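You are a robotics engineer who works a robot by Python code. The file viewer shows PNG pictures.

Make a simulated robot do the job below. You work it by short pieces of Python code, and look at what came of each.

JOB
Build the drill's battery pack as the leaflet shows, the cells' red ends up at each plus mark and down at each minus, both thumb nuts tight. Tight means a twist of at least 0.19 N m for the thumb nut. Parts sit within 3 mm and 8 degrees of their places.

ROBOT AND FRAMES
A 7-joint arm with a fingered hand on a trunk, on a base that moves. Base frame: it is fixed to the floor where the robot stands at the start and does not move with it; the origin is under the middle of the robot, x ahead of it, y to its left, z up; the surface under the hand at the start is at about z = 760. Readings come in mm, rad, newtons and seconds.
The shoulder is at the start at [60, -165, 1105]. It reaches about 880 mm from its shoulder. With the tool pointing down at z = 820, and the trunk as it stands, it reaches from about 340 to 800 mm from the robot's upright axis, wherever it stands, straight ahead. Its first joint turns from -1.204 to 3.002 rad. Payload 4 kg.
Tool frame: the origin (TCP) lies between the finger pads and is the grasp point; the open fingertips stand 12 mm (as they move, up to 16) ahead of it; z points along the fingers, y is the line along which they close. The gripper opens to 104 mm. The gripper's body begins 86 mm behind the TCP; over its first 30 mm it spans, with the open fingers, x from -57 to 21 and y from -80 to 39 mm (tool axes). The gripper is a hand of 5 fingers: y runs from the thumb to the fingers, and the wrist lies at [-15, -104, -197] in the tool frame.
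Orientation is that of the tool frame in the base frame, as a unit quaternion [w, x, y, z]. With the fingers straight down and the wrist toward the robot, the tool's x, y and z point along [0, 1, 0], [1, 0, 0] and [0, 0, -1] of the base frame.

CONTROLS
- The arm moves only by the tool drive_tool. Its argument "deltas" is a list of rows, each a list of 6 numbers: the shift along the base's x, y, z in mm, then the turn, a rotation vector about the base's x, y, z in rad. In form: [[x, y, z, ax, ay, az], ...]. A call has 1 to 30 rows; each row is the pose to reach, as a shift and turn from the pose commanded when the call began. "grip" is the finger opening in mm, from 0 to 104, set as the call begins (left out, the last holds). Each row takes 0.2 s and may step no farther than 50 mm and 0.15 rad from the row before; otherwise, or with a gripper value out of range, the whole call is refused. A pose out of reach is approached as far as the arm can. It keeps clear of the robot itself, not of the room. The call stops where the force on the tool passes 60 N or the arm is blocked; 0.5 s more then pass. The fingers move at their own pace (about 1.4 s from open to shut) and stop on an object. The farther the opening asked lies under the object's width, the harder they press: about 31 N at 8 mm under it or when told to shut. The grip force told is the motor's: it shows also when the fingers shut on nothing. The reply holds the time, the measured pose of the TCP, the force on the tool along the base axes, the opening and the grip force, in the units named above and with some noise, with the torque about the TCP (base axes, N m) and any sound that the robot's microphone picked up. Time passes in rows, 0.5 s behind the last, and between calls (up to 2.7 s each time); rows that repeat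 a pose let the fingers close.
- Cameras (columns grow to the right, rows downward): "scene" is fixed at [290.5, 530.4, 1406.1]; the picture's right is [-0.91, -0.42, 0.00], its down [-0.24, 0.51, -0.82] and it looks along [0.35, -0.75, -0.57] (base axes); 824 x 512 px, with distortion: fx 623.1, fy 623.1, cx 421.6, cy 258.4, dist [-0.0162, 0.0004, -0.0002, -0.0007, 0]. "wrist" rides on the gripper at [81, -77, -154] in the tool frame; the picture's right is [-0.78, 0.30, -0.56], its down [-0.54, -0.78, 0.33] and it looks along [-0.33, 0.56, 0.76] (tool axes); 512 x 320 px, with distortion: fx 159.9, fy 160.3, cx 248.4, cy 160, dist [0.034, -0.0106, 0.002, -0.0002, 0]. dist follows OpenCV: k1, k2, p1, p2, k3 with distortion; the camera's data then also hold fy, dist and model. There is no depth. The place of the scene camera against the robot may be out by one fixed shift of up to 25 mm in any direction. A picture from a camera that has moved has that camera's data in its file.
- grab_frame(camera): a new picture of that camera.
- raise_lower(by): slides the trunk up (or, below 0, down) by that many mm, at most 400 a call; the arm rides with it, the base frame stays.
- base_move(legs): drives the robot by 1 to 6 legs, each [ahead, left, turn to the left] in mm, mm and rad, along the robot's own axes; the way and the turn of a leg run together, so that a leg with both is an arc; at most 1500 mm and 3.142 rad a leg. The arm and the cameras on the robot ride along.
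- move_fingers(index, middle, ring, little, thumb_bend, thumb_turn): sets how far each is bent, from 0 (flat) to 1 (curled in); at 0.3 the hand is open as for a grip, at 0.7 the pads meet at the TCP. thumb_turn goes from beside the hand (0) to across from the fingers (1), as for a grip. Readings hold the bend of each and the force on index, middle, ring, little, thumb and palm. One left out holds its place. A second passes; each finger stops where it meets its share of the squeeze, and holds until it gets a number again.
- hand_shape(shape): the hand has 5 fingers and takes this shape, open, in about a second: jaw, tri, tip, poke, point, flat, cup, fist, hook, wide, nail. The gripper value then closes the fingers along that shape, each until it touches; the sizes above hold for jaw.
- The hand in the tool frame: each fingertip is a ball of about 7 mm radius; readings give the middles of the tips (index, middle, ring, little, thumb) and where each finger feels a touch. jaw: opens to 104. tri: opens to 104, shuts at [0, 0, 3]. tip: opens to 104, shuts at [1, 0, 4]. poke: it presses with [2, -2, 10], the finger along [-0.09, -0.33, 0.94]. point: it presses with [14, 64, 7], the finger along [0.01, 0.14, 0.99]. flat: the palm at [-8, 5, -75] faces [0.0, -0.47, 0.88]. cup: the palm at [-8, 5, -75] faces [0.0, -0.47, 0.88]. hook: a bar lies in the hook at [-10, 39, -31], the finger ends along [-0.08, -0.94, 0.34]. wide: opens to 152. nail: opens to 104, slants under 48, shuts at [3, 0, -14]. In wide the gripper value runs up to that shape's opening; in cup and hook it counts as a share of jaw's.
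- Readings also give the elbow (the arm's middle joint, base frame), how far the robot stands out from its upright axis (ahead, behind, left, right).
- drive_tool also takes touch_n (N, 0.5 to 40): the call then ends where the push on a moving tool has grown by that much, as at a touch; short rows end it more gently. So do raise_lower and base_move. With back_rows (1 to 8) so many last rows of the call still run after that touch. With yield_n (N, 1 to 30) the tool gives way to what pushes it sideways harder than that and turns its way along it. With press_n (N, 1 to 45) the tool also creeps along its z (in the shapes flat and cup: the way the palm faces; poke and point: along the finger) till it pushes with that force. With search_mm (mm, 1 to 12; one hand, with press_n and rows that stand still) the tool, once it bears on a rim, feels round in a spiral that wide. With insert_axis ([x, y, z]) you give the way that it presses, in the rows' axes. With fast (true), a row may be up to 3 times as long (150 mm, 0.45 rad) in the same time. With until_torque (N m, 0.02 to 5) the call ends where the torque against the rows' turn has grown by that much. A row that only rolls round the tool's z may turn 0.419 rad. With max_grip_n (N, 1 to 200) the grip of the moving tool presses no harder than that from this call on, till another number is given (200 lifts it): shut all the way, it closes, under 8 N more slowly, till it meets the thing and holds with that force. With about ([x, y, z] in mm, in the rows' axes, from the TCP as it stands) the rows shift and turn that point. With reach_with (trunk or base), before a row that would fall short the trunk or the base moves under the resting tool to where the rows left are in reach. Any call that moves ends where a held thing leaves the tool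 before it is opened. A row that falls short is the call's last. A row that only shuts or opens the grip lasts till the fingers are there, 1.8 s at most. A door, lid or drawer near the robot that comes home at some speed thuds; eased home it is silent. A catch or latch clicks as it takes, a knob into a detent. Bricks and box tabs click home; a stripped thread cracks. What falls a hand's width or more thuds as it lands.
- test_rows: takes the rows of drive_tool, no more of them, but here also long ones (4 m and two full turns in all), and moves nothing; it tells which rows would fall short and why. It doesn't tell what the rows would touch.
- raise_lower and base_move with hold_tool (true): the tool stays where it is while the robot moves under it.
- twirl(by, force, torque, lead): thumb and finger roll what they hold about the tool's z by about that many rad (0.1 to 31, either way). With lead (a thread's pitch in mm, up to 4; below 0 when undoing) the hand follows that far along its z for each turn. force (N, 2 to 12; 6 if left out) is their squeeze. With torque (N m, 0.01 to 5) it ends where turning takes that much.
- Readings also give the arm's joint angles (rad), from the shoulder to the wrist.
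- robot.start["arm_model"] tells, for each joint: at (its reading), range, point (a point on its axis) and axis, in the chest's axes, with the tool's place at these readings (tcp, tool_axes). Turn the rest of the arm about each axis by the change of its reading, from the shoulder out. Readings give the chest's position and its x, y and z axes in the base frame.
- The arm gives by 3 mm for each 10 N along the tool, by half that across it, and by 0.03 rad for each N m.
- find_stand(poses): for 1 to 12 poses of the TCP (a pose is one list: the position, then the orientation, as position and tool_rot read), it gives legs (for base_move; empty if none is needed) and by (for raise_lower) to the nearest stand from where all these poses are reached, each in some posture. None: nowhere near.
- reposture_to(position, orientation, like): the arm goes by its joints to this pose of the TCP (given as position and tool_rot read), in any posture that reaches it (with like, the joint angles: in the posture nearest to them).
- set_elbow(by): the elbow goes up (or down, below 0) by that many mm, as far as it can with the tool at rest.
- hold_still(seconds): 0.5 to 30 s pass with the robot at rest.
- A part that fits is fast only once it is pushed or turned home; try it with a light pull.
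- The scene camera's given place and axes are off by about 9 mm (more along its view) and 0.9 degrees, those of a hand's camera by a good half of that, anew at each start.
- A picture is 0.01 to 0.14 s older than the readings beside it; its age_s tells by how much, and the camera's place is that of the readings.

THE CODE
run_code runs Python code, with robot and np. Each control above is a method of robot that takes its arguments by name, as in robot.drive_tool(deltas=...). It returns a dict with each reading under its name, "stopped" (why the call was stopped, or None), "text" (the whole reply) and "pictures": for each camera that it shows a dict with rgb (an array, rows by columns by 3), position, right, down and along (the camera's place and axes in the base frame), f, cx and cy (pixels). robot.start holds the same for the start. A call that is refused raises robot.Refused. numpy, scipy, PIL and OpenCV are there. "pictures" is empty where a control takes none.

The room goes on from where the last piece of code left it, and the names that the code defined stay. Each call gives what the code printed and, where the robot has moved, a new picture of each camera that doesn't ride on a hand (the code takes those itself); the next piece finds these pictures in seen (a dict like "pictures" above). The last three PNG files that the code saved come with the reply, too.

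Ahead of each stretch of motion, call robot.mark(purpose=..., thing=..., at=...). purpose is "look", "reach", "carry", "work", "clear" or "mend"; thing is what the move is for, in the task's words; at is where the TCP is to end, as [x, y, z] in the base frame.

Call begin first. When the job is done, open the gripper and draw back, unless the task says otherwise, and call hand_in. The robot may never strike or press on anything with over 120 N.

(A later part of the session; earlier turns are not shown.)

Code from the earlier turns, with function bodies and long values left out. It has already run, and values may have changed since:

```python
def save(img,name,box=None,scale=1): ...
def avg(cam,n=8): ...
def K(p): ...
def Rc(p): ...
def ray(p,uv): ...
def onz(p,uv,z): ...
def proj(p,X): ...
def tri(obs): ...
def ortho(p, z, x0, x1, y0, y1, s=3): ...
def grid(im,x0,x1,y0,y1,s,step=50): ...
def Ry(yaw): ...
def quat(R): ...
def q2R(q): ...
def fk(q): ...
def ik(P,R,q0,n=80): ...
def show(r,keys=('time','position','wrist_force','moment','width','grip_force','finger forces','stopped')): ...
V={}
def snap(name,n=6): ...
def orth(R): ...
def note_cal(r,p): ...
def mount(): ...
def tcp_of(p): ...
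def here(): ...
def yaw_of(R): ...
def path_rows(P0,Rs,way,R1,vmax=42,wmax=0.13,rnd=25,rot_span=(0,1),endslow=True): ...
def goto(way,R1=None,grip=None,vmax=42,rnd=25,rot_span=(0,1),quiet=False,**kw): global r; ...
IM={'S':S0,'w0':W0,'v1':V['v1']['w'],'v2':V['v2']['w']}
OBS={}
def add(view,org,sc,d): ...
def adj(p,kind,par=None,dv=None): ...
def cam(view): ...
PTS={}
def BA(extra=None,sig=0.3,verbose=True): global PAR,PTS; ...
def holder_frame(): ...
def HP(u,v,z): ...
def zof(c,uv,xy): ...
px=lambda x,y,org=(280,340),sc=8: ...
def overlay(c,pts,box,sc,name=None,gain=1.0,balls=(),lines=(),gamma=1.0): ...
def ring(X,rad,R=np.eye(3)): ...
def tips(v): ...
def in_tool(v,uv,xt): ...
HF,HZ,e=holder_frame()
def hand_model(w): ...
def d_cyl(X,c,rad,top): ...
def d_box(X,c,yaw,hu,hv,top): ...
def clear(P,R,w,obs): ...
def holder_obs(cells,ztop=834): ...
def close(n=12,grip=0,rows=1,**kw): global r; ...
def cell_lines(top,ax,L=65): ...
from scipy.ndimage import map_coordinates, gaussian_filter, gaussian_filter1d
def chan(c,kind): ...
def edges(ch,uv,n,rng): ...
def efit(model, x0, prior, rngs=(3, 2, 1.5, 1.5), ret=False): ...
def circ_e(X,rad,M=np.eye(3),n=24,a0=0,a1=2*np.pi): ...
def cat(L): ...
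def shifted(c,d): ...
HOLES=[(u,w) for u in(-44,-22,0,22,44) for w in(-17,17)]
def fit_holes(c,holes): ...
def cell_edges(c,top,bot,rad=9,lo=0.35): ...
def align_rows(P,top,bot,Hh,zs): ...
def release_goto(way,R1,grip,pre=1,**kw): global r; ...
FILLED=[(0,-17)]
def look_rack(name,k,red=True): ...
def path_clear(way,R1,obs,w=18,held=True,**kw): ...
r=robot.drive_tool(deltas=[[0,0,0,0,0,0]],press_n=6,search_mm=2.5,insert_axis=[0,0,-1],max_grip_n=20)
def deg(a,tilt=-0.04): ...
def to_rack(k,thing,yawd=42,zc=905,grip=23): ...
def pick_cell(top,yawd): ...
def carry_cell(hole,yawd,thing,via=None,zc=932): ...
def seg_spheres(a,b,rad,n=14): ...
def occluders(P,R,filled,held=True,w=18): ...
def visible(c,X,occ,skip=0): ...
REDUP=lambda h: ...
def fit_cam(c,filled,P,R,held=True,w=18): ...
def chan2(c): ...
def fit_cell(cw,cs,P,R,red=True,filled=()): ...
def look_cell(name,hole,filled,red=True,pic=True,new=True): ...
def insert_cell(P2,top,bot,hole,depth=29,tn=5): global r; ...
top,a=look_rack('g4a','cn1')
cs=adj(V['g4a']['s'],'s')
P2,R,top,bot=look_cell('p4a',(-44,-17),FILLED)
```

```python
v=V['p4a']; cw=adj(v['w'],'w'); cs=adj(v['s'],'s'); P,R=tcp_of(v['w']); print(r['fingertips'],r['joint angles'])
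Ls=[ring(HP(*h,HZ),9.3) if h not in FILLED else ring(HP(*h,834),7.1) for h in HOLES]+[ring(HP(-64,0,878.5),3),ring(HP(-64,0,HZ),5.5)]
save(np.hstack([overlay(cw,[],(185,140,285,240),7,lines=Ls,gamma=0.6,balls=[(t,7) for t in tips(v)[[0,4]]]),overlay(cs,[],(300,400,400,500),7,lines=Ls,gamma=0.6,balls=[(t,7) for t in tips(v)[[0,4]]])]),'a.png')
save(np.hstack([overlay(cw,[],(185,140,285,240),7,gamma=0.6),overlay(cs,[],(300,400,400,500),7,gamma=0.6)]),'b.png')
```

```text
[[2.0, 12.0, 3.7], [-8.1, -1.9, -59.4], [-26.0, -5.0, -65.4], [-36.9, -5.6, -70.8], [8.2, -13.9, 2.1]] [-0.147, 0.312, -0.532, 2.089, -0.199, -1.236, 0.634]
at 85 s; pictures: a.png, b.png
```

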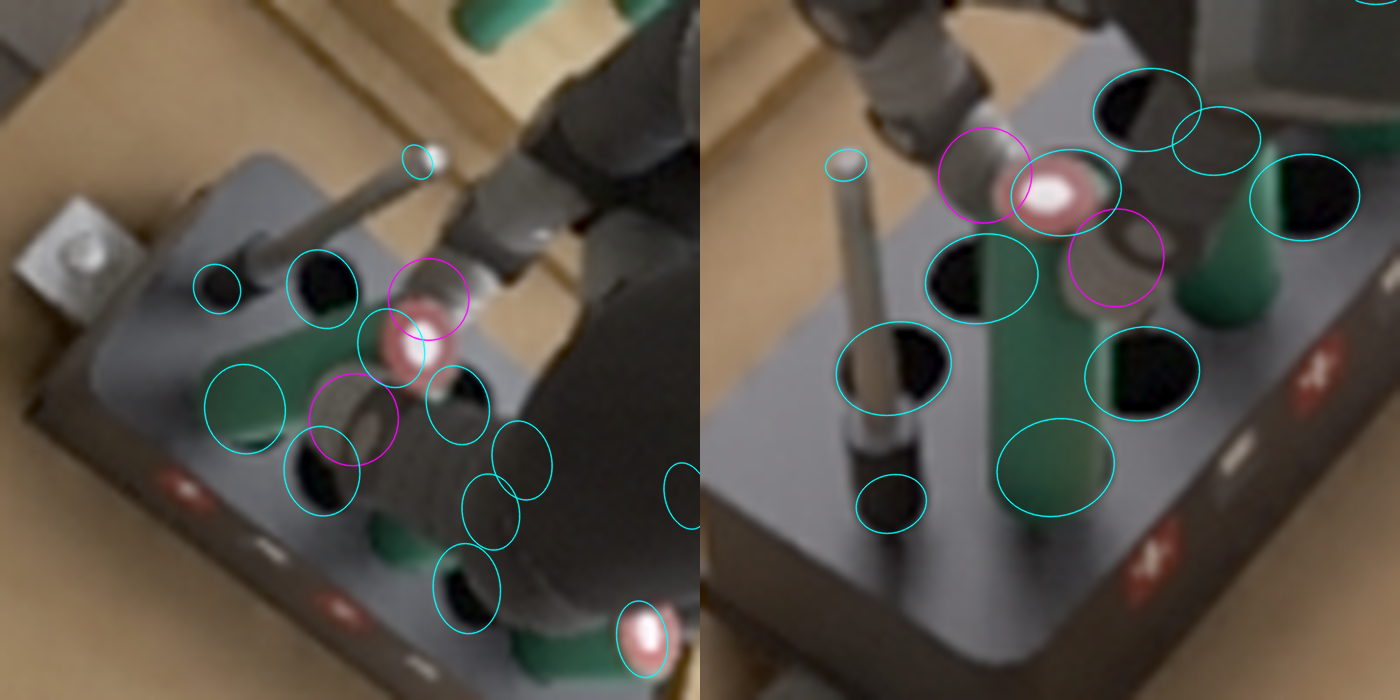

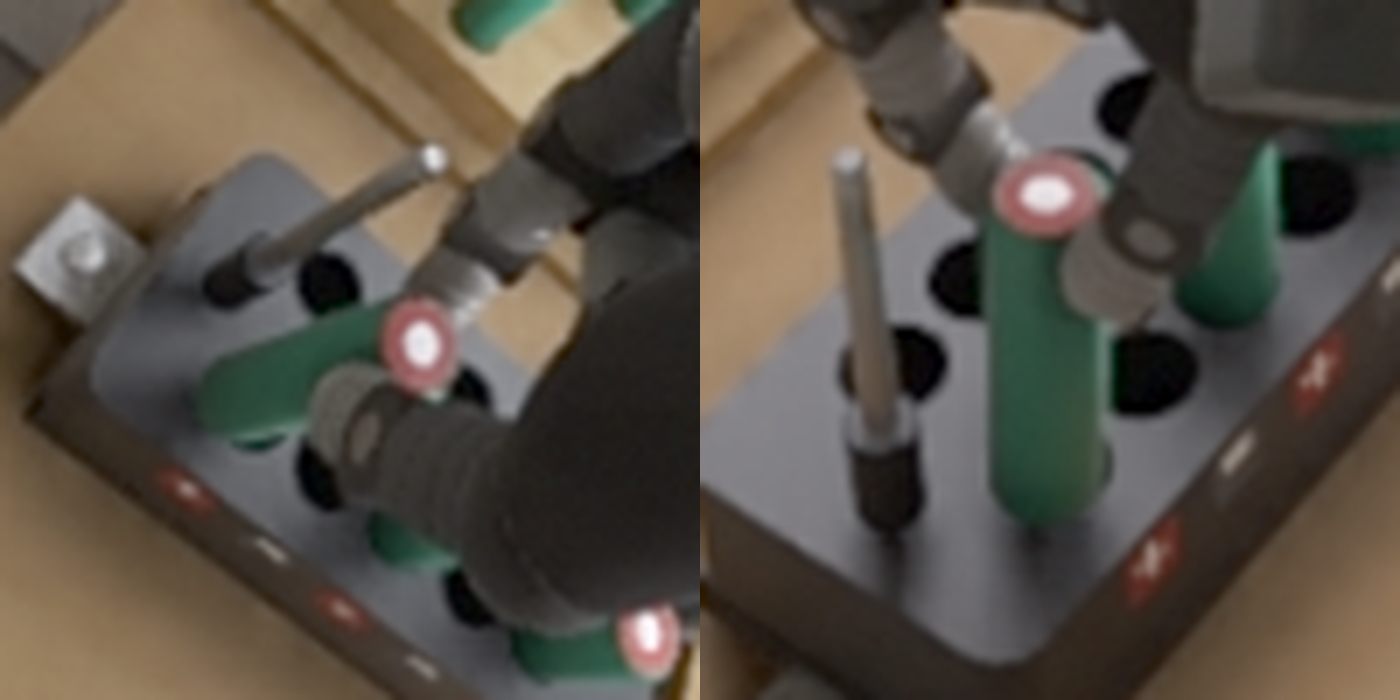

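```python
def auto_obs(view,c,name,X,rad,ch,occ=None,ms=6,rng=(3,2,1.5)):
    E=circ_e(np.zeros(3),1,n=28); m_=np.ones(28,bool) if occ is None else visible(c,X+rad*E[0],occ)
    q=proj(c,X)[0]; cc=(X-c['position'])@Rc(c)
    if m_.sum()<24 or cc[2]<30 or np.hypot(cc[0],cc[1])/cc[2]>1.6 or not(8<q[0]<c['rgb'].shape[1]-8 and 8<q[1]<c['rgb'].shape[0]-8): return None
    x,i=efit(lambda x:[(c,ch,*[e[m_] for e in circ_e(X+[x[0],x[1],0],x[2],n=28)],ms)],[0,0,rad],np.array([4,4,.4]),rng)
    if i[0]>=23 and i[2]<0.25:
        OBS[(view,name)]=proj(c,X+[x[0],x[1],0])[0]; return np.round(x,1)
def hname(h): return 'h%s%d'%('n' if h[1]<0 else 'f',h[0]//22+3)
def full_occ(P,R,filled,held):
    C,Rr=occluders(P,R,filled,held)
    big=np.array([[0,0,-95],[-25,0,-100],[-10,-40,-125],[-15,-75,-160],[-15,-104,-197],[-30,15,-70]]); 
    return np.r_[C,P+big@R.T],np.r_[Rr,[35,40,42,42,45,30]]
state={'v1':([],False),'v2':([],False),'v3':([],False),'g1a':([],False),'p1a':([],True),'g2a':(FILLED[:1],False),'p2a':(FILLED[:1],True),'g3a':(FILLED[:2],False),'p3a':(FILLED[:2],True),'g4a':(FILLED[:3],False)}
taken={'cn5':'p1a','cn3':'p2a','cf5':'p3a','cn1':'p4a'}; seq=list(state)+['p4a']
for n,(fl,held) in state.items():
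    IM[n]=V[n]['w']; c=cam(n); P,R=tcp_of(IM[n]); occ=full_occ(P,R,fl,held); out={}
    dk=chan(c,'dark'); rd=chan(c,'red'); wh=-chan(c,'white')
    for h in HOLES:
        if h not in fl: out[hname(h)]=auto_obs(n,c,hname(h),HP(*h,HZ),9.2,dk,occ,3)
    occ=full_occ(P,R,[],held)
    for k in ['cn1','cn3','cn5','cf2','cf3','cf5']:
        if k in taken and seq.index(n)>=seq.index(taken[k]): continue
        out[k]=auto_obs(n,c,k,PTS[k],7.1,rd,occ)
    for k in PTS:
        if k[:2] in('sn','sf'): out[k]=auto_obs(n,c,k,PTS[k],9.3,wh,occ,15)
    print(n,sum(o is not None for o in out.values()))
c=cam('S')
for h in HOLES: auto_obs('S',c,hname(h),HP(*h,HZ),9.1,chan(c,'dark'),occluders(np.zeros(3),np.eye(3),[],False),3)
for k in ['cn1','cn3','cn5','cf2','cf3','cf5']: auto_obs('S',c,k,PTS[k],7.1,chan(c,'red'))
for k in PTS:
    if k[:2] in('sn','sf'): auto_obs('S',c,k,PTS[k],9.3,-chan(c,'white'),None,15)
BA()
HF,HZ,e=holder_frame(); th=HF[2]; print(HF,HZ,e)
for k in ['cn5','cn1','cf1','stL','stR','sL','scrNL']: print(k,np.round(PTS[k],1))
```

```text
v1 22
v2 20
v3 12
g1a 11
p1a 12
g2a 8
p2a 5
g3a 3
p3a 3
g4a 0
s [  8.3704  -7.3307 -19.7809   0.0015   0.0061  -0.006 ] 
w [ 2.1963 -1.6718  0.5644 -0.0059  0.0045  0.0054]
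S rms 0.09 worst scr_rack 0.4 [0. 0. 0. 0. 0. 0.]
w0 rms 0.17 worst stR 0.7 [-0.9309  0.1594  1.1575 -0.0028 -0.0003  0.0006]
v1 rms 0.14 worst stL 0.4 [ 0.4677 -0.1812  0.2305 -0.0005 -0.0009  0.0004]
v2 rms 0.16 worst hf1 0.6 [-0.1692  0.0989 -0.8461  0.0004  0.0008 -0.0002]
v3 rms 0.15 worst stR 0.4 [-0.2018  0.5064  0.311   0.0003  0.0001  0.0002]
g1a rms 0.08 worst hf1 0.2 [ 0.1425  0.1941  0.2217  0.0002 -0.0002 -0.0002]
p1a rms 0.06 worst sn2 0.1 [-0.2681  0.4631 -0.1537  0.0005  0.0002 -0.    ]
g2a rms 0.05 worst hn2 0.1 [-0.2422 -0.4947  0.2578 -0.0004  0.0002  0.0001]
p2a rms 0.07 worst hn4 0.1 [ 0.0672  0.0611 -0.3188  0.      0.     -0.0001]
g3a rms 0.07 worst cf3 0.1 [ 0.1824 -0.2929  0.0772 -0.0002 -0.0002 -0.0002]
p3a rms 0.05 worst hn1 0.1 [ 0.0998 -0.3433 -0.0214 -0.0004 -0.0001 -0.0002]
sd [1.9338 1.5807 4.2875 0.0022 0.0024 0.0024 2.2344 1.4053 2.9579 0.0018 0.0014 0.0019]
[561.4678695  109.87254518  -0.1651834 ] 798.7573223268404 0.29301685835977764
cn5 [671.7  10.1 833.2]
cn1 [699.4 176.2 833.2]
cf1 [758.9 166.4 833.4]
stL [572.1 171.9 878.8]
stR [551.1  45.7 879. ]
sL [515.1 -24.  782.1]
scrNL [485.2  -2.5 767.8]
at 85 s; pictures: none, as the robot has not moved
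```

```python
def fit_cam(c,filled,P,R,held=True,w=18,cell=None):
    occ=occluders(P,R,filled,held and cell is None,w); occ2=occluders(P,R,[],held and cell is None,w); M=[]
    if cell is not None:
        occ=cat([occ,seg_spheres(cell[0],cell[1],10.5)]); occ2=cat([occ2,seg_spheres(cell[0],cell[1],10.5)])
    free=[h for h in HOLES if h not in filled]
    if free:
        E=cat([circ_e(HP(u,w_,HZ),9.22,n=36) for u,w_ in free]); m_=visible(c,E[0],occ)
        if m_.sum(): M.append((chan(c,'dark'),*[e[m_] for e in E],3))
    E=cat([circ_e(HP(*h,833.8),7.1,n=20) for h in filled if REDUP(h)]); m_=visible(c,E[0],occ2)
    if m_.sum(): M.append((chan(c,'red'),*[e[m_] for e in E],8))
    return efit(lambda x:[(shifted(c,x),*m) for m in M],np.zeros(3),np.array([1,1,0.35]),(2,1.5,1.5))
def fit_cell(cw,cs,P,R,red=True,filled=(),tp=None):
    occ=occluders(P,R,filled,False); x_t=0.3 if tp is None else (tp[0][0]+tp[4][0])/2*0.8
    if tp is not None: occ=cat([occ,(P+np.array(tp)[[0,4]]@R.T,np.array([9.,9.5]))])
    def geo(x):
        top=P+R@np.array([x[0],x[1],x[4]]); ax=R@np.array([x[2]-x[0],x[3]-x[1],65]); return top,top+ax/np.linalg.norm(ax)*65
    x=np.array([x_t,1,x_t*1.5,-1.0,-3.5,9.1,7.1 if red else 7.8])
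    CH=[(c,chan2(c),chan(c,'red') if red else -chan(c,'green')) for c in (cw,cs) if c is not None]
    for rn in [(4,3,2),(2,1.5,1.5)]:
        t0,b0=geo(x); x[5:]=[9.1,7.1 if red else 7.8]
        chs=[(c,g,rd,visible(c,cell_edges(c,t0,b0)[0],occ),visible(c,circ_e(t0,7.1,n=20)[0],occ)) for c,g,rd in CH]
        def m(x):
            top,bot=geo(x); out=[]
            for c,g,rd,m1,m2 in chs:
                if m1.any(): out.append((c,g,*[e[m1] for e in cell_edges(c,top,bot,x[5])],3))
                if m2.any(): out.append((c,rd,*[e[m2] for e in circ_e(top,x[6],n=20)],5))
            return out
        x,info=efit(m,x,np.array([1.5,1,5,4,1.0,0.15,0.3]),rn)
    return geo(x)+(x,info)
def look_cell(name,hole,filled,red=True,pic=True,new=True):
    v=snap(name,4) if new else V[name]; cw=adj(v['w'],'w'); cs=adj(v['s'],'s'); P,R=tcp_of(v['w']); tp=v['r']['fingertips']
    top,bot,x,i=fit_cell(cw,None,P,R,red,filled,tp)
    dw,i=fit_cam(cw,filled,P,R,cell=(top,bot)); print('wrist cam',np.round(dw,2),i)
    cw2=shifted(cw,dw); P2=P+dw; Hh=HP(*hole,HZ)
    t1,b1,x1,i1=fit_cell(cw2,None,P2,R,red,filled,tp); print('wrist only',np.round(b1-Hh,2),i1)
    top,bot,x,i=fit_cell(cw2,cs,P2,R,red,filled,tp);  print('cell',np.round(x,2),i,'bot-hole',np.round(bot-Hh,2),'top-hole',np.round(top-Hh,2))
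    if pic:
        Ls=cell_lines(top,bot-top)+[ring(HP(*h,HZ),9.3) if h not in filled else ring(HP(*h,833.8),7.1) for h in HOLES]+[ring(HP(u,0,878.8),3) for u in(-64,64)]; q=proj(cs,(top+bot)/2)[0].astype(int)
        save(np.hstack([overlay(cw2,[],(185,140,285,240),7,lines=Ls,gamma=0.6),overlay(cs,[],(q[0]-50,q[1]-50,q[0]+50,q[1]+50),7,lines=Ls,gamma=0.6)]),'a.png')
    return P2,R,top,bot
P2,R,top,bot=look_cell('p4b',(-44,-17),FILLED)
```

```text
wrist cam [0.12 2.08 0.14] (49, 54, 0.12)
wrist only [-2.16  6.59  7.24] (36, 52, 0.13)
cell [ 4.1  -1.08  6.75 -0.04 -3.62  9.65  7.15] (68, 108, 0.23) bot-hole [-2.45  6.3   7.23] top-hole [-5.62  3.46 72.09]
at 85 s; pictures: a.png
```

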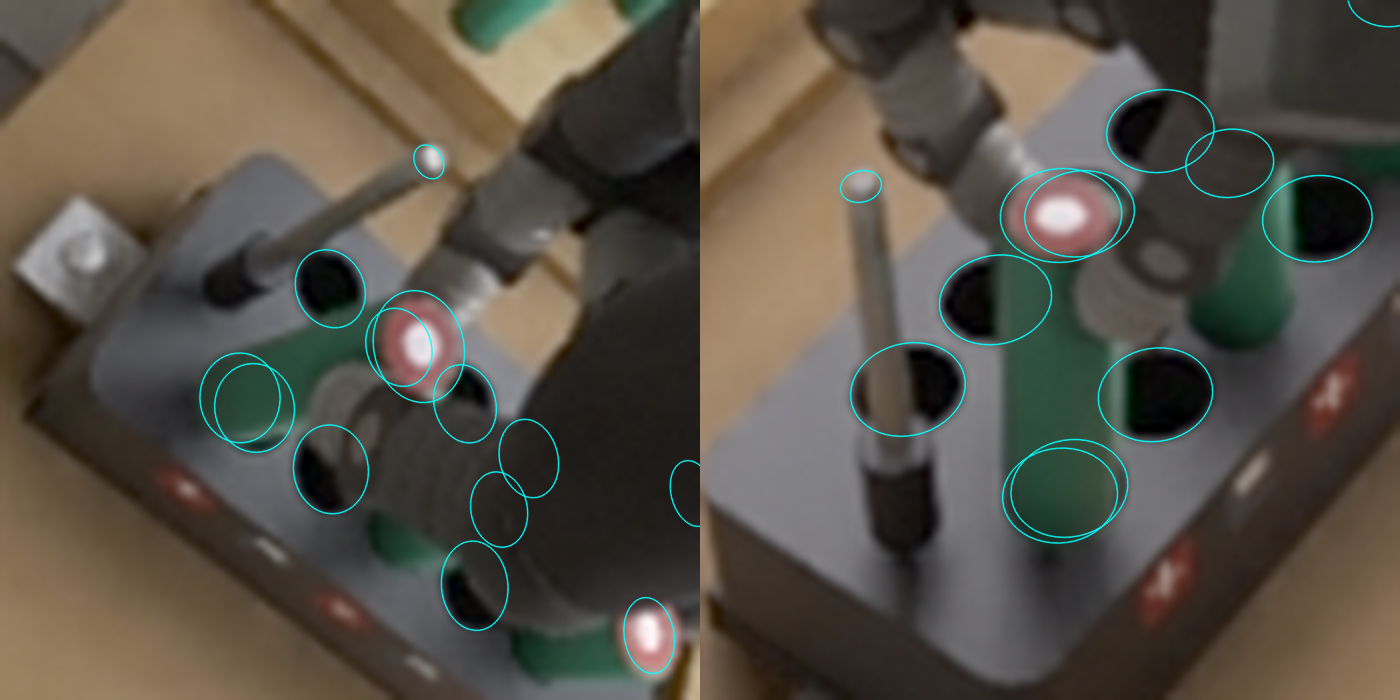

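```python
def lin(c): return (c['rgb'].astype(float)/255)**2.2
def chan2(c):
    I=lin(c); g=(I[...,1]-I[...,0]); return np.clip(g,-0.02,0.25)*400
for n,h,f in [('p1a',(0,-17),[]),('p1b',(0,-17),[]),('p2a',(44,17),FILLED[:1]),('p2c',(44,17),FILLED[:1]),('p3a',(44,-17),FILLED[:2])]:
    if f: print(n); look_cell(n,h,f,pic=False,new=False)
P2,R,top,bot=look_cell('p4b',(-44,-17),FILLED,new=False)
v=V['p4b']; ims=[]
for c,box in [(v['w'],(185,140,285,240)),(v['s'],(300,400,400,500))]:
    g=np.clip(chan2(c)*6+50,0,255); ims.append(overlay(dict(c,rgb=np.dstack([g]*3)),[],box,7))
save(np.hstack(ims),'b.png')
```

```text
p2a
wrist cam [ 0.35  0.24 -1.06] (238, 242, 0.12)
wrist only [ 7.74  0.92 11.24] (41, 42, 0.11)
cell [ 0.54 -0.61 -1.99 -7.01 -5.62  8.86  7.15] (71, 92, 0.12) bot-hole [ 1.51 -7.34 13.38] top-hole [ 0.04 -0.71 78.03]
p2c
wrist cam [ 0.18 -0.13 -0.08] (234, 239, 0.12)
wrist only [ 7.7  -1.26 -1.94] (30, 40, 0.16)
cell [ 1.44 -0.74  8.58  1.32 -6.63  9.03  7.15] (49, 65, 0.13) bot-hole [-6.04  7.32  1.26] top-hole [ 0.55  0.88 65.6 ]
p3a
wrist cam [ 0.37 -0.52 -0.31] (108, 114, 0.12)
wrist only [ 1.35 -3.97  7.08] (53, 53, 0.18)
cell [ 0.51 -0.12  1.2  -6.61 -3.88  6.87  7.09] (90, 110, 0.24) bot-hole [-1.61 -6.37  7.8 ] top-hole [-0.38 -2.14 72.65]
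wrist cam [0.13 2.07 0.14] (50, 55, 0.12)
wrist only [-1.41  4.58  7.11] (27, 52, 0.11)
cell [ 3.45 -0.53 11.7  -3.66 -2.57  9.1   7.17] (51, 110, 0.13) bot-hole [-6.11 11.09  6.59] top-hole [-5.02  2.82 71.05]
at 85 s; pictures: a.png, b.png
```

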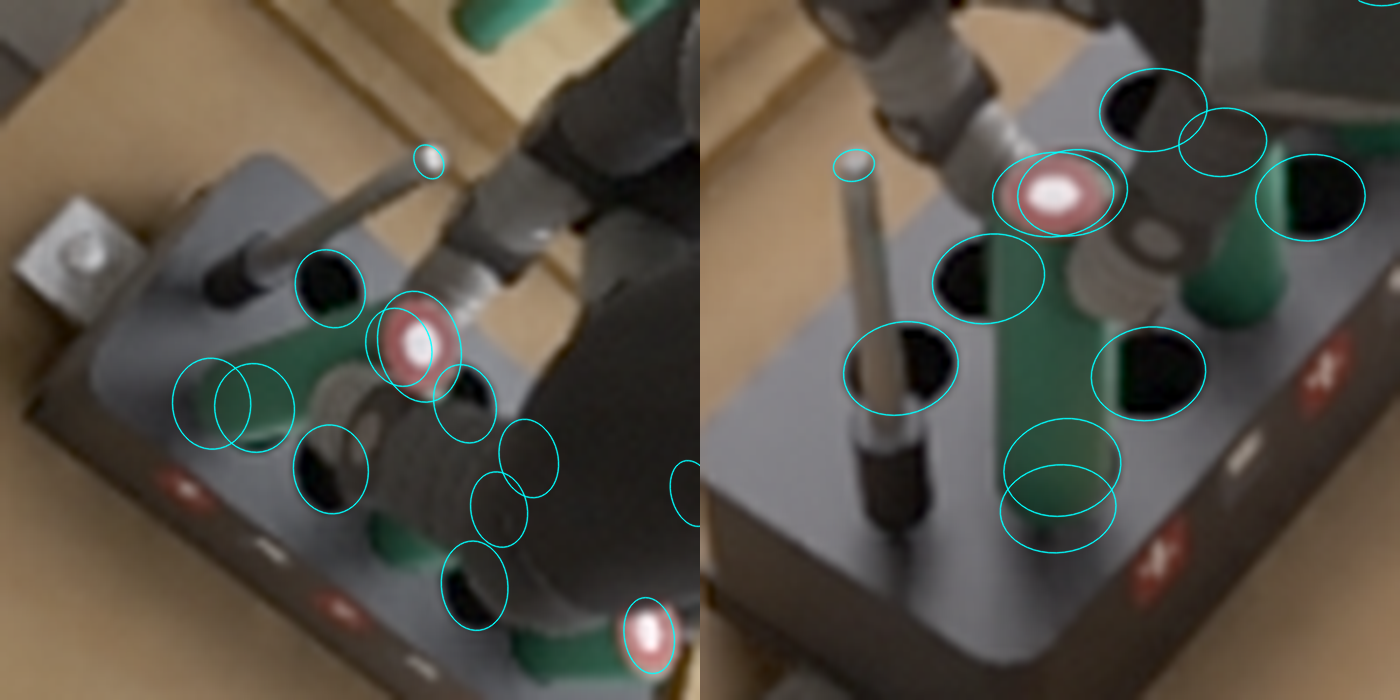

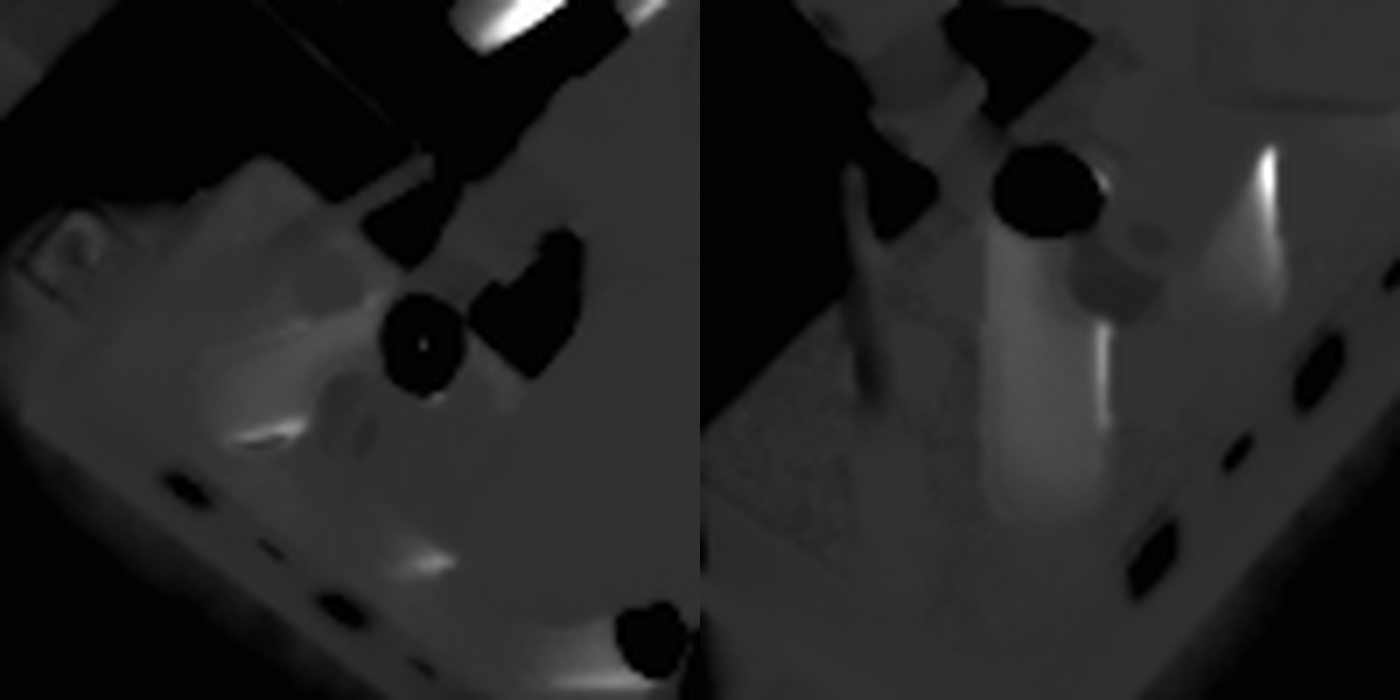

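```python
def edges(ch,uv,n,rng):
    s=np.arange(-rng-1,rng+1.01,0.125); Q=uv[:,None,:]+s[None,:,None]*n[:,None,:]
    x0=max(int(Q[...,0].min())-6,0); y0=max(int(Q[...,1].min())-6,0); sub=ch[y0:max(int(Q[...,1].max())+7,y0+1),x0:max(int(Q[...,0].max())+7,x0+1)]
    if sub.size==0: return np.zeros(len(uv)),np.zeros(len(uv)),np.zeros(len(uv),bool)
    G=lambda a:-gaussian_filter1d(map_coordinates(a,[Q[...,1]-y0,Q[...,0]-x0],order=3,mode='nearest'),3,axis=1,order=1,mode='nearest')*8
    g=G(sub) if ch.ndim==2 else np.sqrt(sum(G(sub[...,k])**2 for k in range(ch.shape[2])))
    g=g[:,8:-8]; s=s[8:-8]
    pk=np.zeros_like(g,bool); pk[:,1:-1]=(g[:,1:-1]>=g[:,2:])&(g[:,1:-1]>g[:,:-2])
    sc=np.where(pk,g*np.exp(-0.5*(s/(rng*0.9))**2),-1e9); i=sc.argmax(1); st=g[np.arange(len(g)),i]
    ok=pk.any(1)&(uv[:,0]>2)&(uv[:,1]>2)&(uv[:,0]<ch.shape[1]-3)&(uv[:,1]<ch.shape[0]-3)
    return s[i],st,ok
def chan2(c):
    I=255*(c['rgb'].astype(float)/255)**0.8; return np.dstack([I.mean(2),1.5*(I[...,1]-I[...,0])])
for n,h,f in [('p2a',(44,17),FILLED[:1]),('p2c',(44,17),FILLED[:1]),('p3a',(44,-17),FILLED[:2])]:
    print(n); look_cell(n,h,f,pic=False,new=False)
P2,R,top,bot=look_cell('p4b',(-44,-17),FILLED,new=False)
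```

```text
p2a
wrist cam [ 0.36  0.29 -1.14] (232, 237, 0.12)
wrist only [ 0.59 -1.47 10.76] (42, 42, 0.13)
cell [ 0.63 -0.69  1.23 -2.44 -5.73  8.9   7.12] (86, 87, 0.15) bot-hole [-0.88 -2.29 13.09] top-hole [-0.04 -0.73 78.06]
p2c
wrist cam [ 0.17 -0.12 -0.1 ] (230, 236, 0.12)
wrist only [ 0.19  3.97 -2.3 ] (26, 26, 0.14)
cell [ 1.46 -0.8   2.58 -3.53 -6.67  8.78  7.09] (61, 62, 0.14) bot-hole [-0.97  1.6   0.64] top-hole [ 0.52  0.83 65.62]
p3a
wrist cam [ 0.57 -0.24 -0.76] (108, 112, 0.12)
wrist only [ 1.15 -1.35  6.72] (53, 53, 0.11)
cell [ 0.66 -0.27 -0.35 -1.83 -4.29  9.38  7.11] (108, 109, 0.14) bot-hole [ 0.88 -1.66  7.62] top-hole [-0.36 -1.99 72.61]
wrist cam [0.13 2.06 0.12] (48, 54, 0.12)
wrist only [-2.55  6.31  7.03] (52, 52, 0.12)
cell [ 3.77 -0.83  6.28 -0.49 -3.09  9.51  7.13] (107, 108, 0.13) bot-hole [-2.87  5.8   6.65] top-hole [-5.34  3.12 71.54]
at 85 s; pictures: a.png
```

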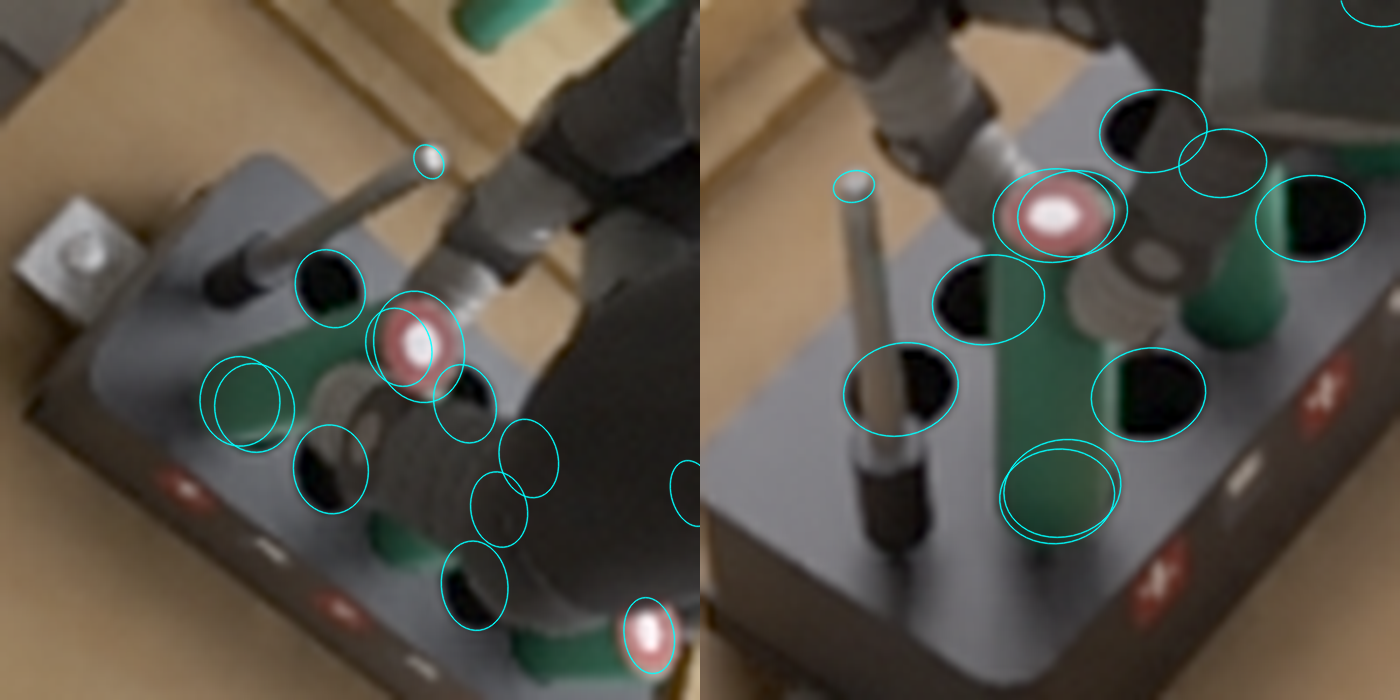

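```python
def insert_cell(P2,top,bot,hole,depth=29,tn=5):
    global r
    h0=bot[2]-HZ
    zs=[HZ+max(h0-1,3.5),HZ+max(h0-2.5,3),HZ+max(h0-4.5,2),HZ+0.5,HZ-1.5,HZ-4]+list(np.linspace(HZ-4,HZ-depth,int(np.ceil((depth-4)/5))+1)[1:])
    r=robot.drive_tool(deltas=align_rows(P2,top,bot,HP(*hole,HZ),zs),touch_n=tn); show(r); print('   tcp',np.round(here()[0],1))
insert_cell(P2,top,bot,(-44,-17),25)
if r['stopped']: P2,R,top,bot=look_cell('p4c',(-44,-17),FILLED)
```

```text
time 86.7 | position [554.5, 150.3, 862.2] | wrist_force [-0.4, -0.1, 2.0] | moment [-0.02, 0.02, 0.03] | width 12.5 | grip_force 17.5 | finger forces [17.2, 0.0, 0.1, 0.0, 17.4, 0.0] | stopped stopped in row 7: the force on the tool changed by as much as was asked; the commanded pose now lies on the row's line, as far along as the tool got
   >> touch: [[1.4, 8.4, 4.5], -, -, -, [2.5, -10.6, 3.0]] / stopped in row 7: the force on the tool changed by as much as was asked; the commanded pose now lies on the row's line, as far along as the tool got
   tcp [555.9 151.8 860.6]
wrist cam [-0.82  0.85  1.25] (79, 80, 0.1)
wrist only [-0.97  0.29  1.6 ] (54, 54, 0.15)
cell [-0.43  0.94  4.19 -4.24  0.06  9.18  7.38] (110, 111, 0.17) bot-hole [-1.2  -1.62 -1.69] top-hole [ 4.05 -3.82 63.06]
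at 87 s; pictures: scene, a.png
```

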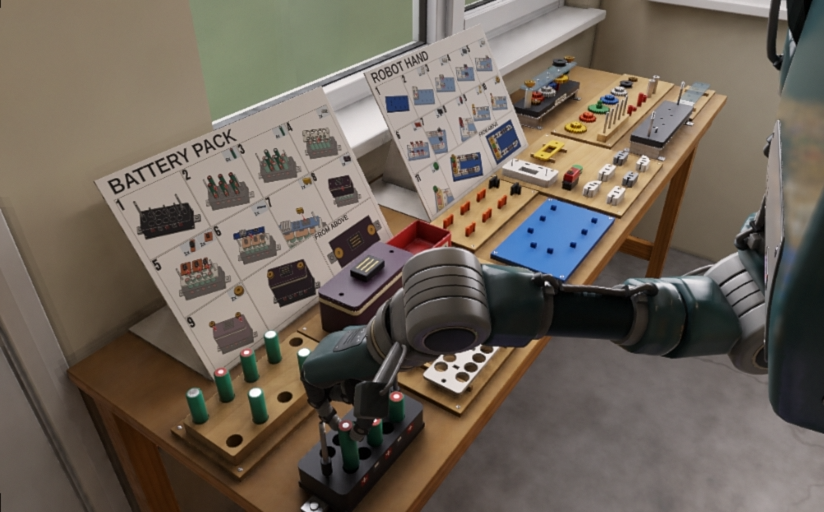

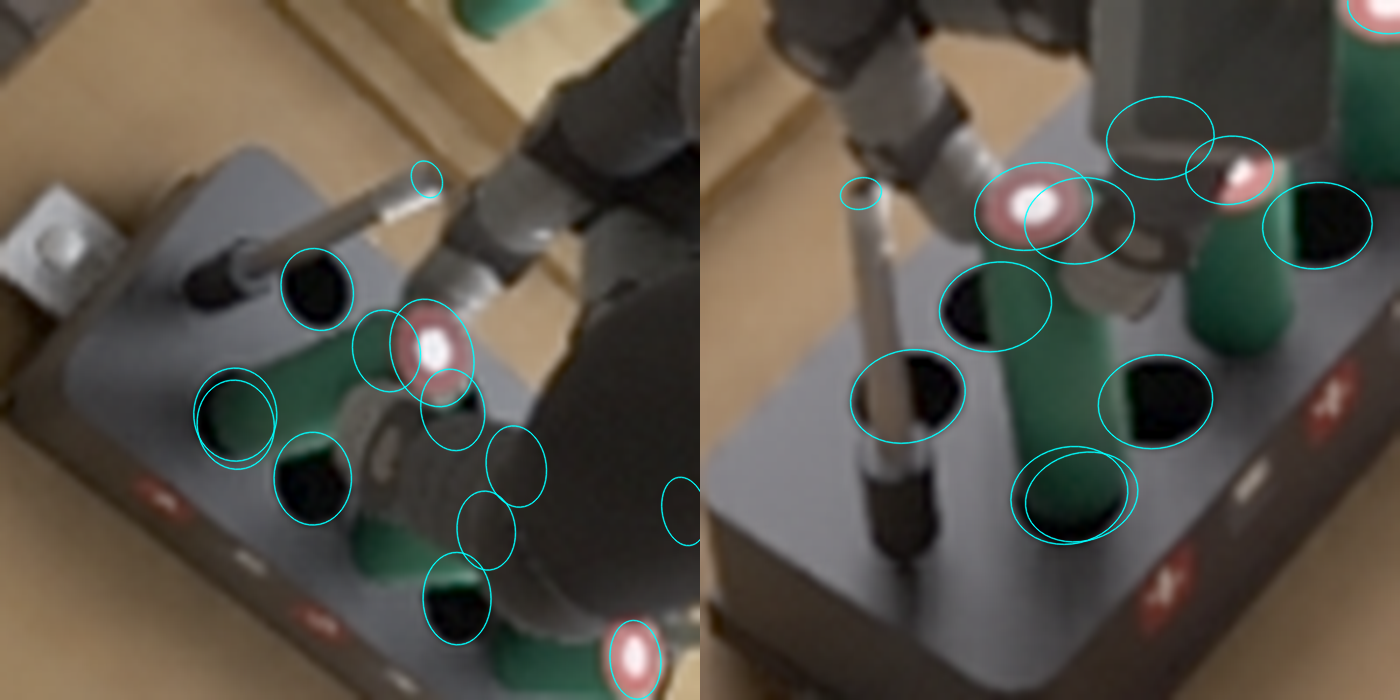

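```python
def edges(ch,uv,n,rng):
    s=np.arange(-rng-1,rng+1.01,0.125); Q=uv[:,None,:]+s[None,:,None]*n[:,None,:]
    x0=max(int(Q[...,0].min())-6,0); y0=max(int(Q[...,1].min())-6,0); sub=ch[y0:max(int(Q[...,1].max())+7,y0+1),x0:max(int(Q[...,0].max())+7,x0+1)]
    if sub.size==0: return np.zeros(len(uv)),np.zeros(len(uv)),np.zeros(len(uv),bool)
    G=lambda a:-gaussian_filter1d(map_coordinates(a,[Q[...,1]-y0,Q[...,0]-x0],order=3,mode='nearest'),3,axis=1,order=1,mode='nearest')*8
    if ch.ndim==2: g=G(sub); wgt=1
    elif ch.shape[2]==2:
        a,b=G(sub[...,0]),G(sub[...,1]); g=np.hypot(a,b); wgt=np.clip(b,0.01,None)/(g+1e-6)
    else: g=np.sqrt(sum(G(sub[...,k])**2 for k in range(3))); wgt=1
    gw=(g*wgt)[:,8:-8]; g=g[:,8:-8]; s=s[8:-8]
    pk=np.zeros_like(g,bool); pk[:,1:-1]=(g[:,1:-1]>=g[:,2:])&(g[:,1:-1]>g[:,:-2])
    sc=np.where(pk,gw*np.exp(-0.5*(s/(rng*0.9))**2),-1e9); i=sc.argmax(1); st=gw[np.arange(len(g)),i]
    ok=pk.any(1)&(uv[:,0]>2)&(uv[:,1]>2)&(uv[:,0]<ch.shape[1]-3)&(uv[:,1]<ch.shape[0]-3)
    return s[i],st,ok
for n,h,f in [('p2c',(44,17),FILLED[:1]),('p3a',(44,-17),FILLED[:2]),('p4b',(-44,-17),FILLED)]:
    print(n); look_cell(n,h,f,pic=False,new=False)
P2,R,top,bot=look_cell('p4c',(-44,-17),FILLED,new=False); print(r['fingertips'])
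v=V['p4c']; save(np.hstack([overlay(v['w'],[],(185,140,285,240),7,gamma=0.6),overlay(v['s'],[],(300,400,400,500),7,gamma=0.6)]),'b.png')
```

```text
p2c
wrist cam [ 0.17 -0.12 -0.1 ] (230, 236, 0.12)
wrist only [ 0.19  3.97 -2.3 ] (26, 26, 0.14)
cell [ 1.46 -0.78  2.83 -2.93 -6.67  8.65  7.12] (60, 64, 0.14) bot-hole [-1.12  2.23  0.66] top-hole [ 0.51  0.85 65.62]
p3a
wrist cam [ 0.57 -0.24 -0.76] (108, 112, 0.12)
wrist only [ 1.22 -1.32  6.65] (53, 53, 0.11)
cell [ 0.47 -0.16 -0.85 -3.65 -3.87  7.95  7.14] (109, 109, 0.29) bot-hole [ 1.08 -3.52  7.22] top-hole [-0.15 -1.9  72.18]
p4b
wrist cam [0.13 2.06 0.11] (48, 54, 0.12)
wrist only [-2.88  5.2   7.01] (51, 52, 0.14)
cell [ 3.69 -0.77  6.06 -0.45 -2.97  9.57  7.13] (106, 108, 0.14) bot-hole [-2.82  5.58  6.51] top-hole [-5.28  3.04 71.42]
wrist cam [-0.77  0.72  1.06] (89, 90, 0.13)
wrist only [ 0.11 -3.65  1.63] (51, 52, 0.13)
cell [ 0.42  0.35  0.79 -1.76 -1.32  9.37  7.33] (107, 108, 0.13) bot-hole [ 1.36 -5.05 -0.72] top-hole [ 3.5  -3.06 64.21]
[[2.0, 12.0, 3.7], [-8.1, -1.9, -59.4], [-26.0, -5.0, -65.4], [-36.9, -5.6, -70.8], [3.5, -15.7, 2.7]]
at 87 s; pictures: a.png, b.png
```

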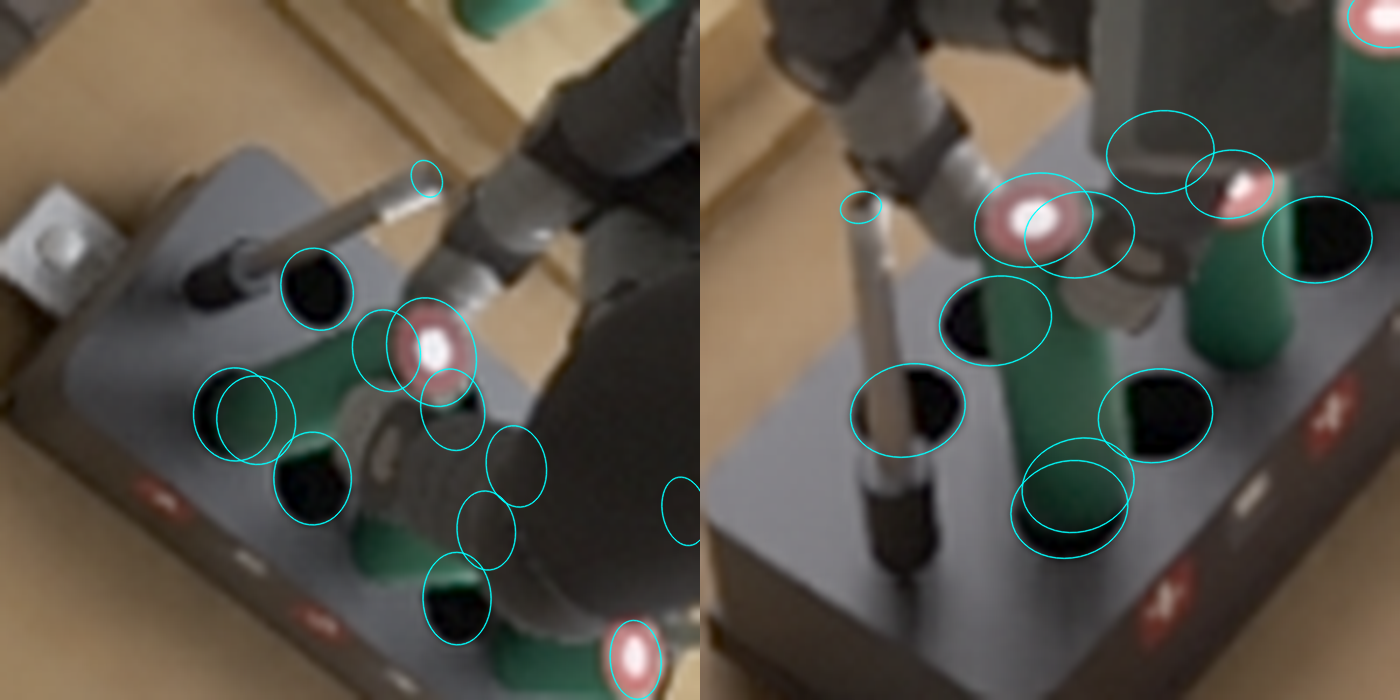

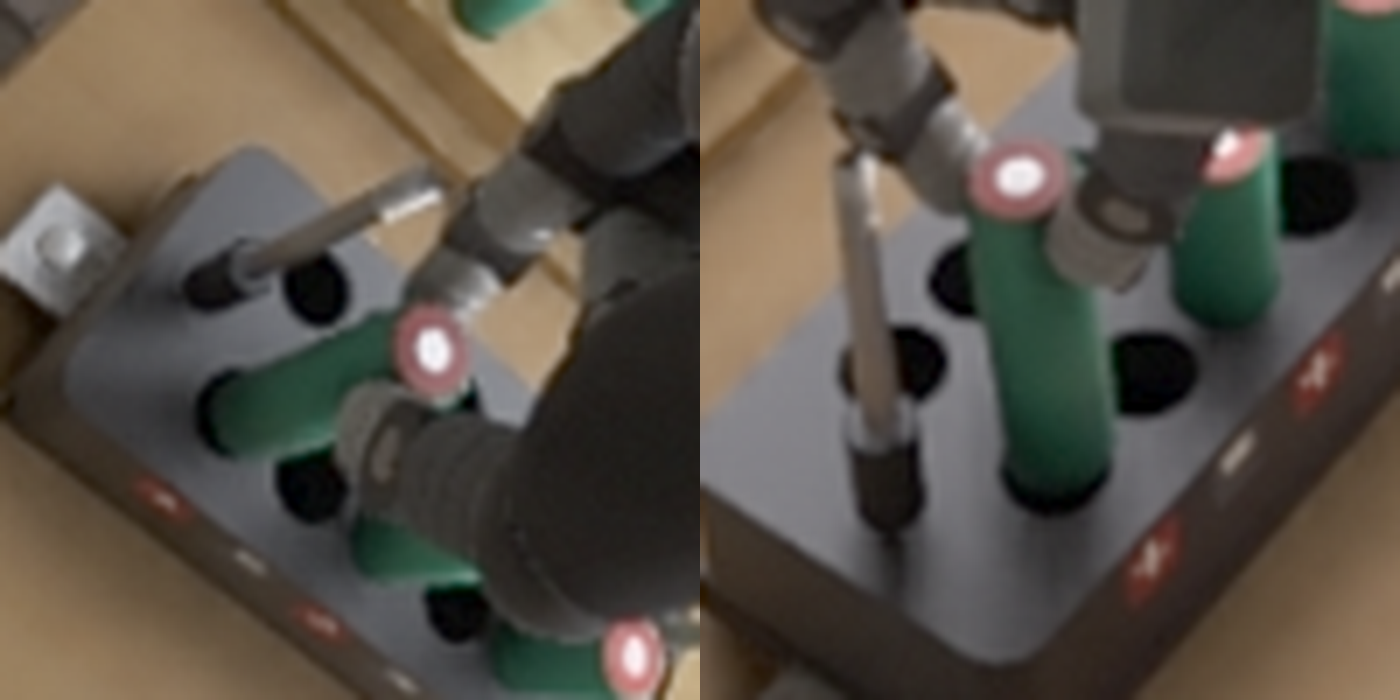

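```python
robot.mark(purpose='mend',thing='cell (red end up)',at=HP(-44,-17,835).tolist())
def reinsert(P2,top,bot,hole,depth,tn=5):
    global r
    z0=bot[2]
    zs=[z0+3,z0+3,z0+1,z0-1,z0-4]+list(np.linspace(z0-4,z0-depth,int(np.ceil((depth-4)/5))+1)[1:])
    rows=[[0,0,2.5,0,0,0]]+align_rows(P2,top,bot,HP(*hole,HZ),zs)
    r=robot.drive_tool(deltas=rows,touch_n=tn); show(r); print('   tcp',np.round(here()[0],1),r['fingertips'])
reinsert(P2,top,bot,(-44,-17),25,6)
if r['stopped']: P2,R,top,bot=look_cell('p4d',(-44,-17),FILLED)
```

```text
time 89.3 | position [550.6, 151.8, 837.1] | wrist_force [1.1, 0.2, -0.4] | moment [0.02, -0.03, -0.01] | width 12.5 | grip_force 18.0 | finger forces [18.1, 0.0, 0.0, 0.0, 16.6, 0.0] | stopped None
   >> touch: [[1.3, 8.1, 4.9], -, -, -, [-0.3, -10.1, 2.7]]
   tcp [550.4 155.1 835.7] [[2.0, 12.0, 3.7], [-8.1, -1.9, -59.4], [-26.0, -5.0, -65.4], [-36.9, -5.6, -70.8], [1.0, -13.9, 2.3]]
at 89 s; pictures: scene
```

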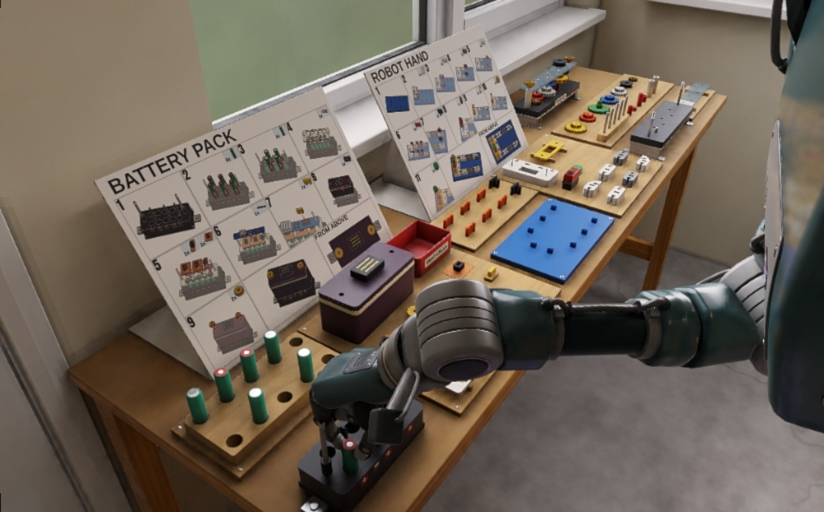

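```python
def pick_cell(top,yawd):
    R=deg(yawd); G=top-[0,0,3.5]-R@[0.3,-0.3,0]
    goto([G+[0,0,12],G],R,grip=29,vmax=12,rnd=5)
    close(12)
def carry_cell(hole,yawd,thing,via=None,zc=932,R=None):
    R=deg(yawd) if R is None else R
    Hh=HP(hole[0],hole[1]+np.sign(hole[1])*0.7,0)-R@[0.3,-0.3,0]; P0=here()[0]
    way=[[P0[0],P0[1],zc]]+(via or [])+[[Hh[0],Hh[1],zc],[Hh[0],Hh[1],867.5]]
    pc=path_clear(way,R,holder_obs(FILLED),rnd=22,rot_span=(0.1,0.65)); print('clear',np.array(pc))
    assert min(pc)>2.5
    robot.mark(purpose='carry',thing=thing,at=[Hh[0],Hh[1],832.])
    goto(way,R,rnd=22,rot_span=(0.1,0.65)); print(r['fingertips'][0],r['fingertips'][4])
FILLED.append((-44,-17))
to_rack('cf2','cell (red end up)',yawd=45)
top,a=look_rack('g5a','cf2')
cs=adj(V['g5a']['s'],'s')
save(np.hstack([a,overlay(cs,[],(325,370,425,470),7,lines=[ring(HP(*h,833.8),9) for h in FILLED],gamma=0.7)]),'b.png')
pick_cell(top,45)
carry_cell((-44,17),90,'cell (red end up)')
P2,R,top,bot=look_cell('p5a',(-44,17),FILLED)
```

```text
time 93.5 | position [752.5, 123.4, 852.9] | wrist_force [0.3, -0.2, -0.2] | moment [-0.02, 0.03, 0.0] | width 20.3 | grip_force 0.1 | finger forces [0.1, 0.0, 0.0, 0.1, 0.1, 0.0] | stopped None
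   tcp [751.9 124.8 854.2] err [ 0.2 -0.1  0.9] rot err [-0.0004 -0.0019 -0.0075] rows 11
rack cell seen off by [ 0.66 -1.07  7.12] (51, 52, 0.12)
time 94.5 | position [751.9, 123.1, 829.3] | wrist_force [0.3, -0.2, -0.2] | moment [-0.02, 0.0, 0.0] | width 25.1 | grip_force 0.1 | finger forces [0.0, 0.0, 0.0, 0.0, 0.0, 0.1] | stopped None
   tcp [751.7 123.8 829. ] err [-1.   0.1 -0.8] rot err [ 0.0001 -0.0016  0.0026] rows 3
time 95.8 | position [752.0, 122.6, 829.3] | wrist_force [0.2, 0.4, 0.2] | moment [0.0, 0.03, -0.01] | width 10.9 | grip_force 12.0 | finger forces [11.7, 0.0, 0.0, 0.0, 11.8, 0.0] | stopped None
   >> mean force: [-0.27, -0.12, 0.04] / touch: [[0.7, 8.8, 3.7], -, -, -, [-0.4, -9.0, 2.0]]
   tips [0.7, 13.5, 3.9] [-0.5, -14.3, 3.4]
clear [99.  99.  99.  99.  99.  99.  99.  97.  69.9 44.5 22.2 11.   8.3  7.5  7.4]
time 99.2 | position [588.4, 150.0, 867.3] | wrist_force [-0.6, 0.5, -0.8] | moment [0.0, 0.0, 0.01] | width 10.8 | grip_force 12.5 | finger forces [11.7, 0.0, 0.0, 0.1, 11.7, 0.0] | stopped None
   >> touch: [[0.8, 9.2, 3.7], -, -, -, [0.2, -9.0, 3.0]]
   tcp [589.3 152.  868.7] err [2.8 1.4 1.2] rot err [-0.0025  0.0014  0.0045] rows 15
[0.7, 13.5, 3.9] [-0.5, -14.3, 3.4]
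wrist cam [-0.84 -0.43 -1.39] (246, 251, 0.13)
wrist only [3.29 0.74 7.21] (47, 47, 0.13)
cell [ 0.34  1.14 -0.3  -2.68 -4.34  8.69  7.2 ] (93, 98, 0.12) bot-hole [3.2  0.65 7.95] top-hole [ 2.85  2.11 72.93]
at 99 s; pictures: scene, b.png, a.png
```

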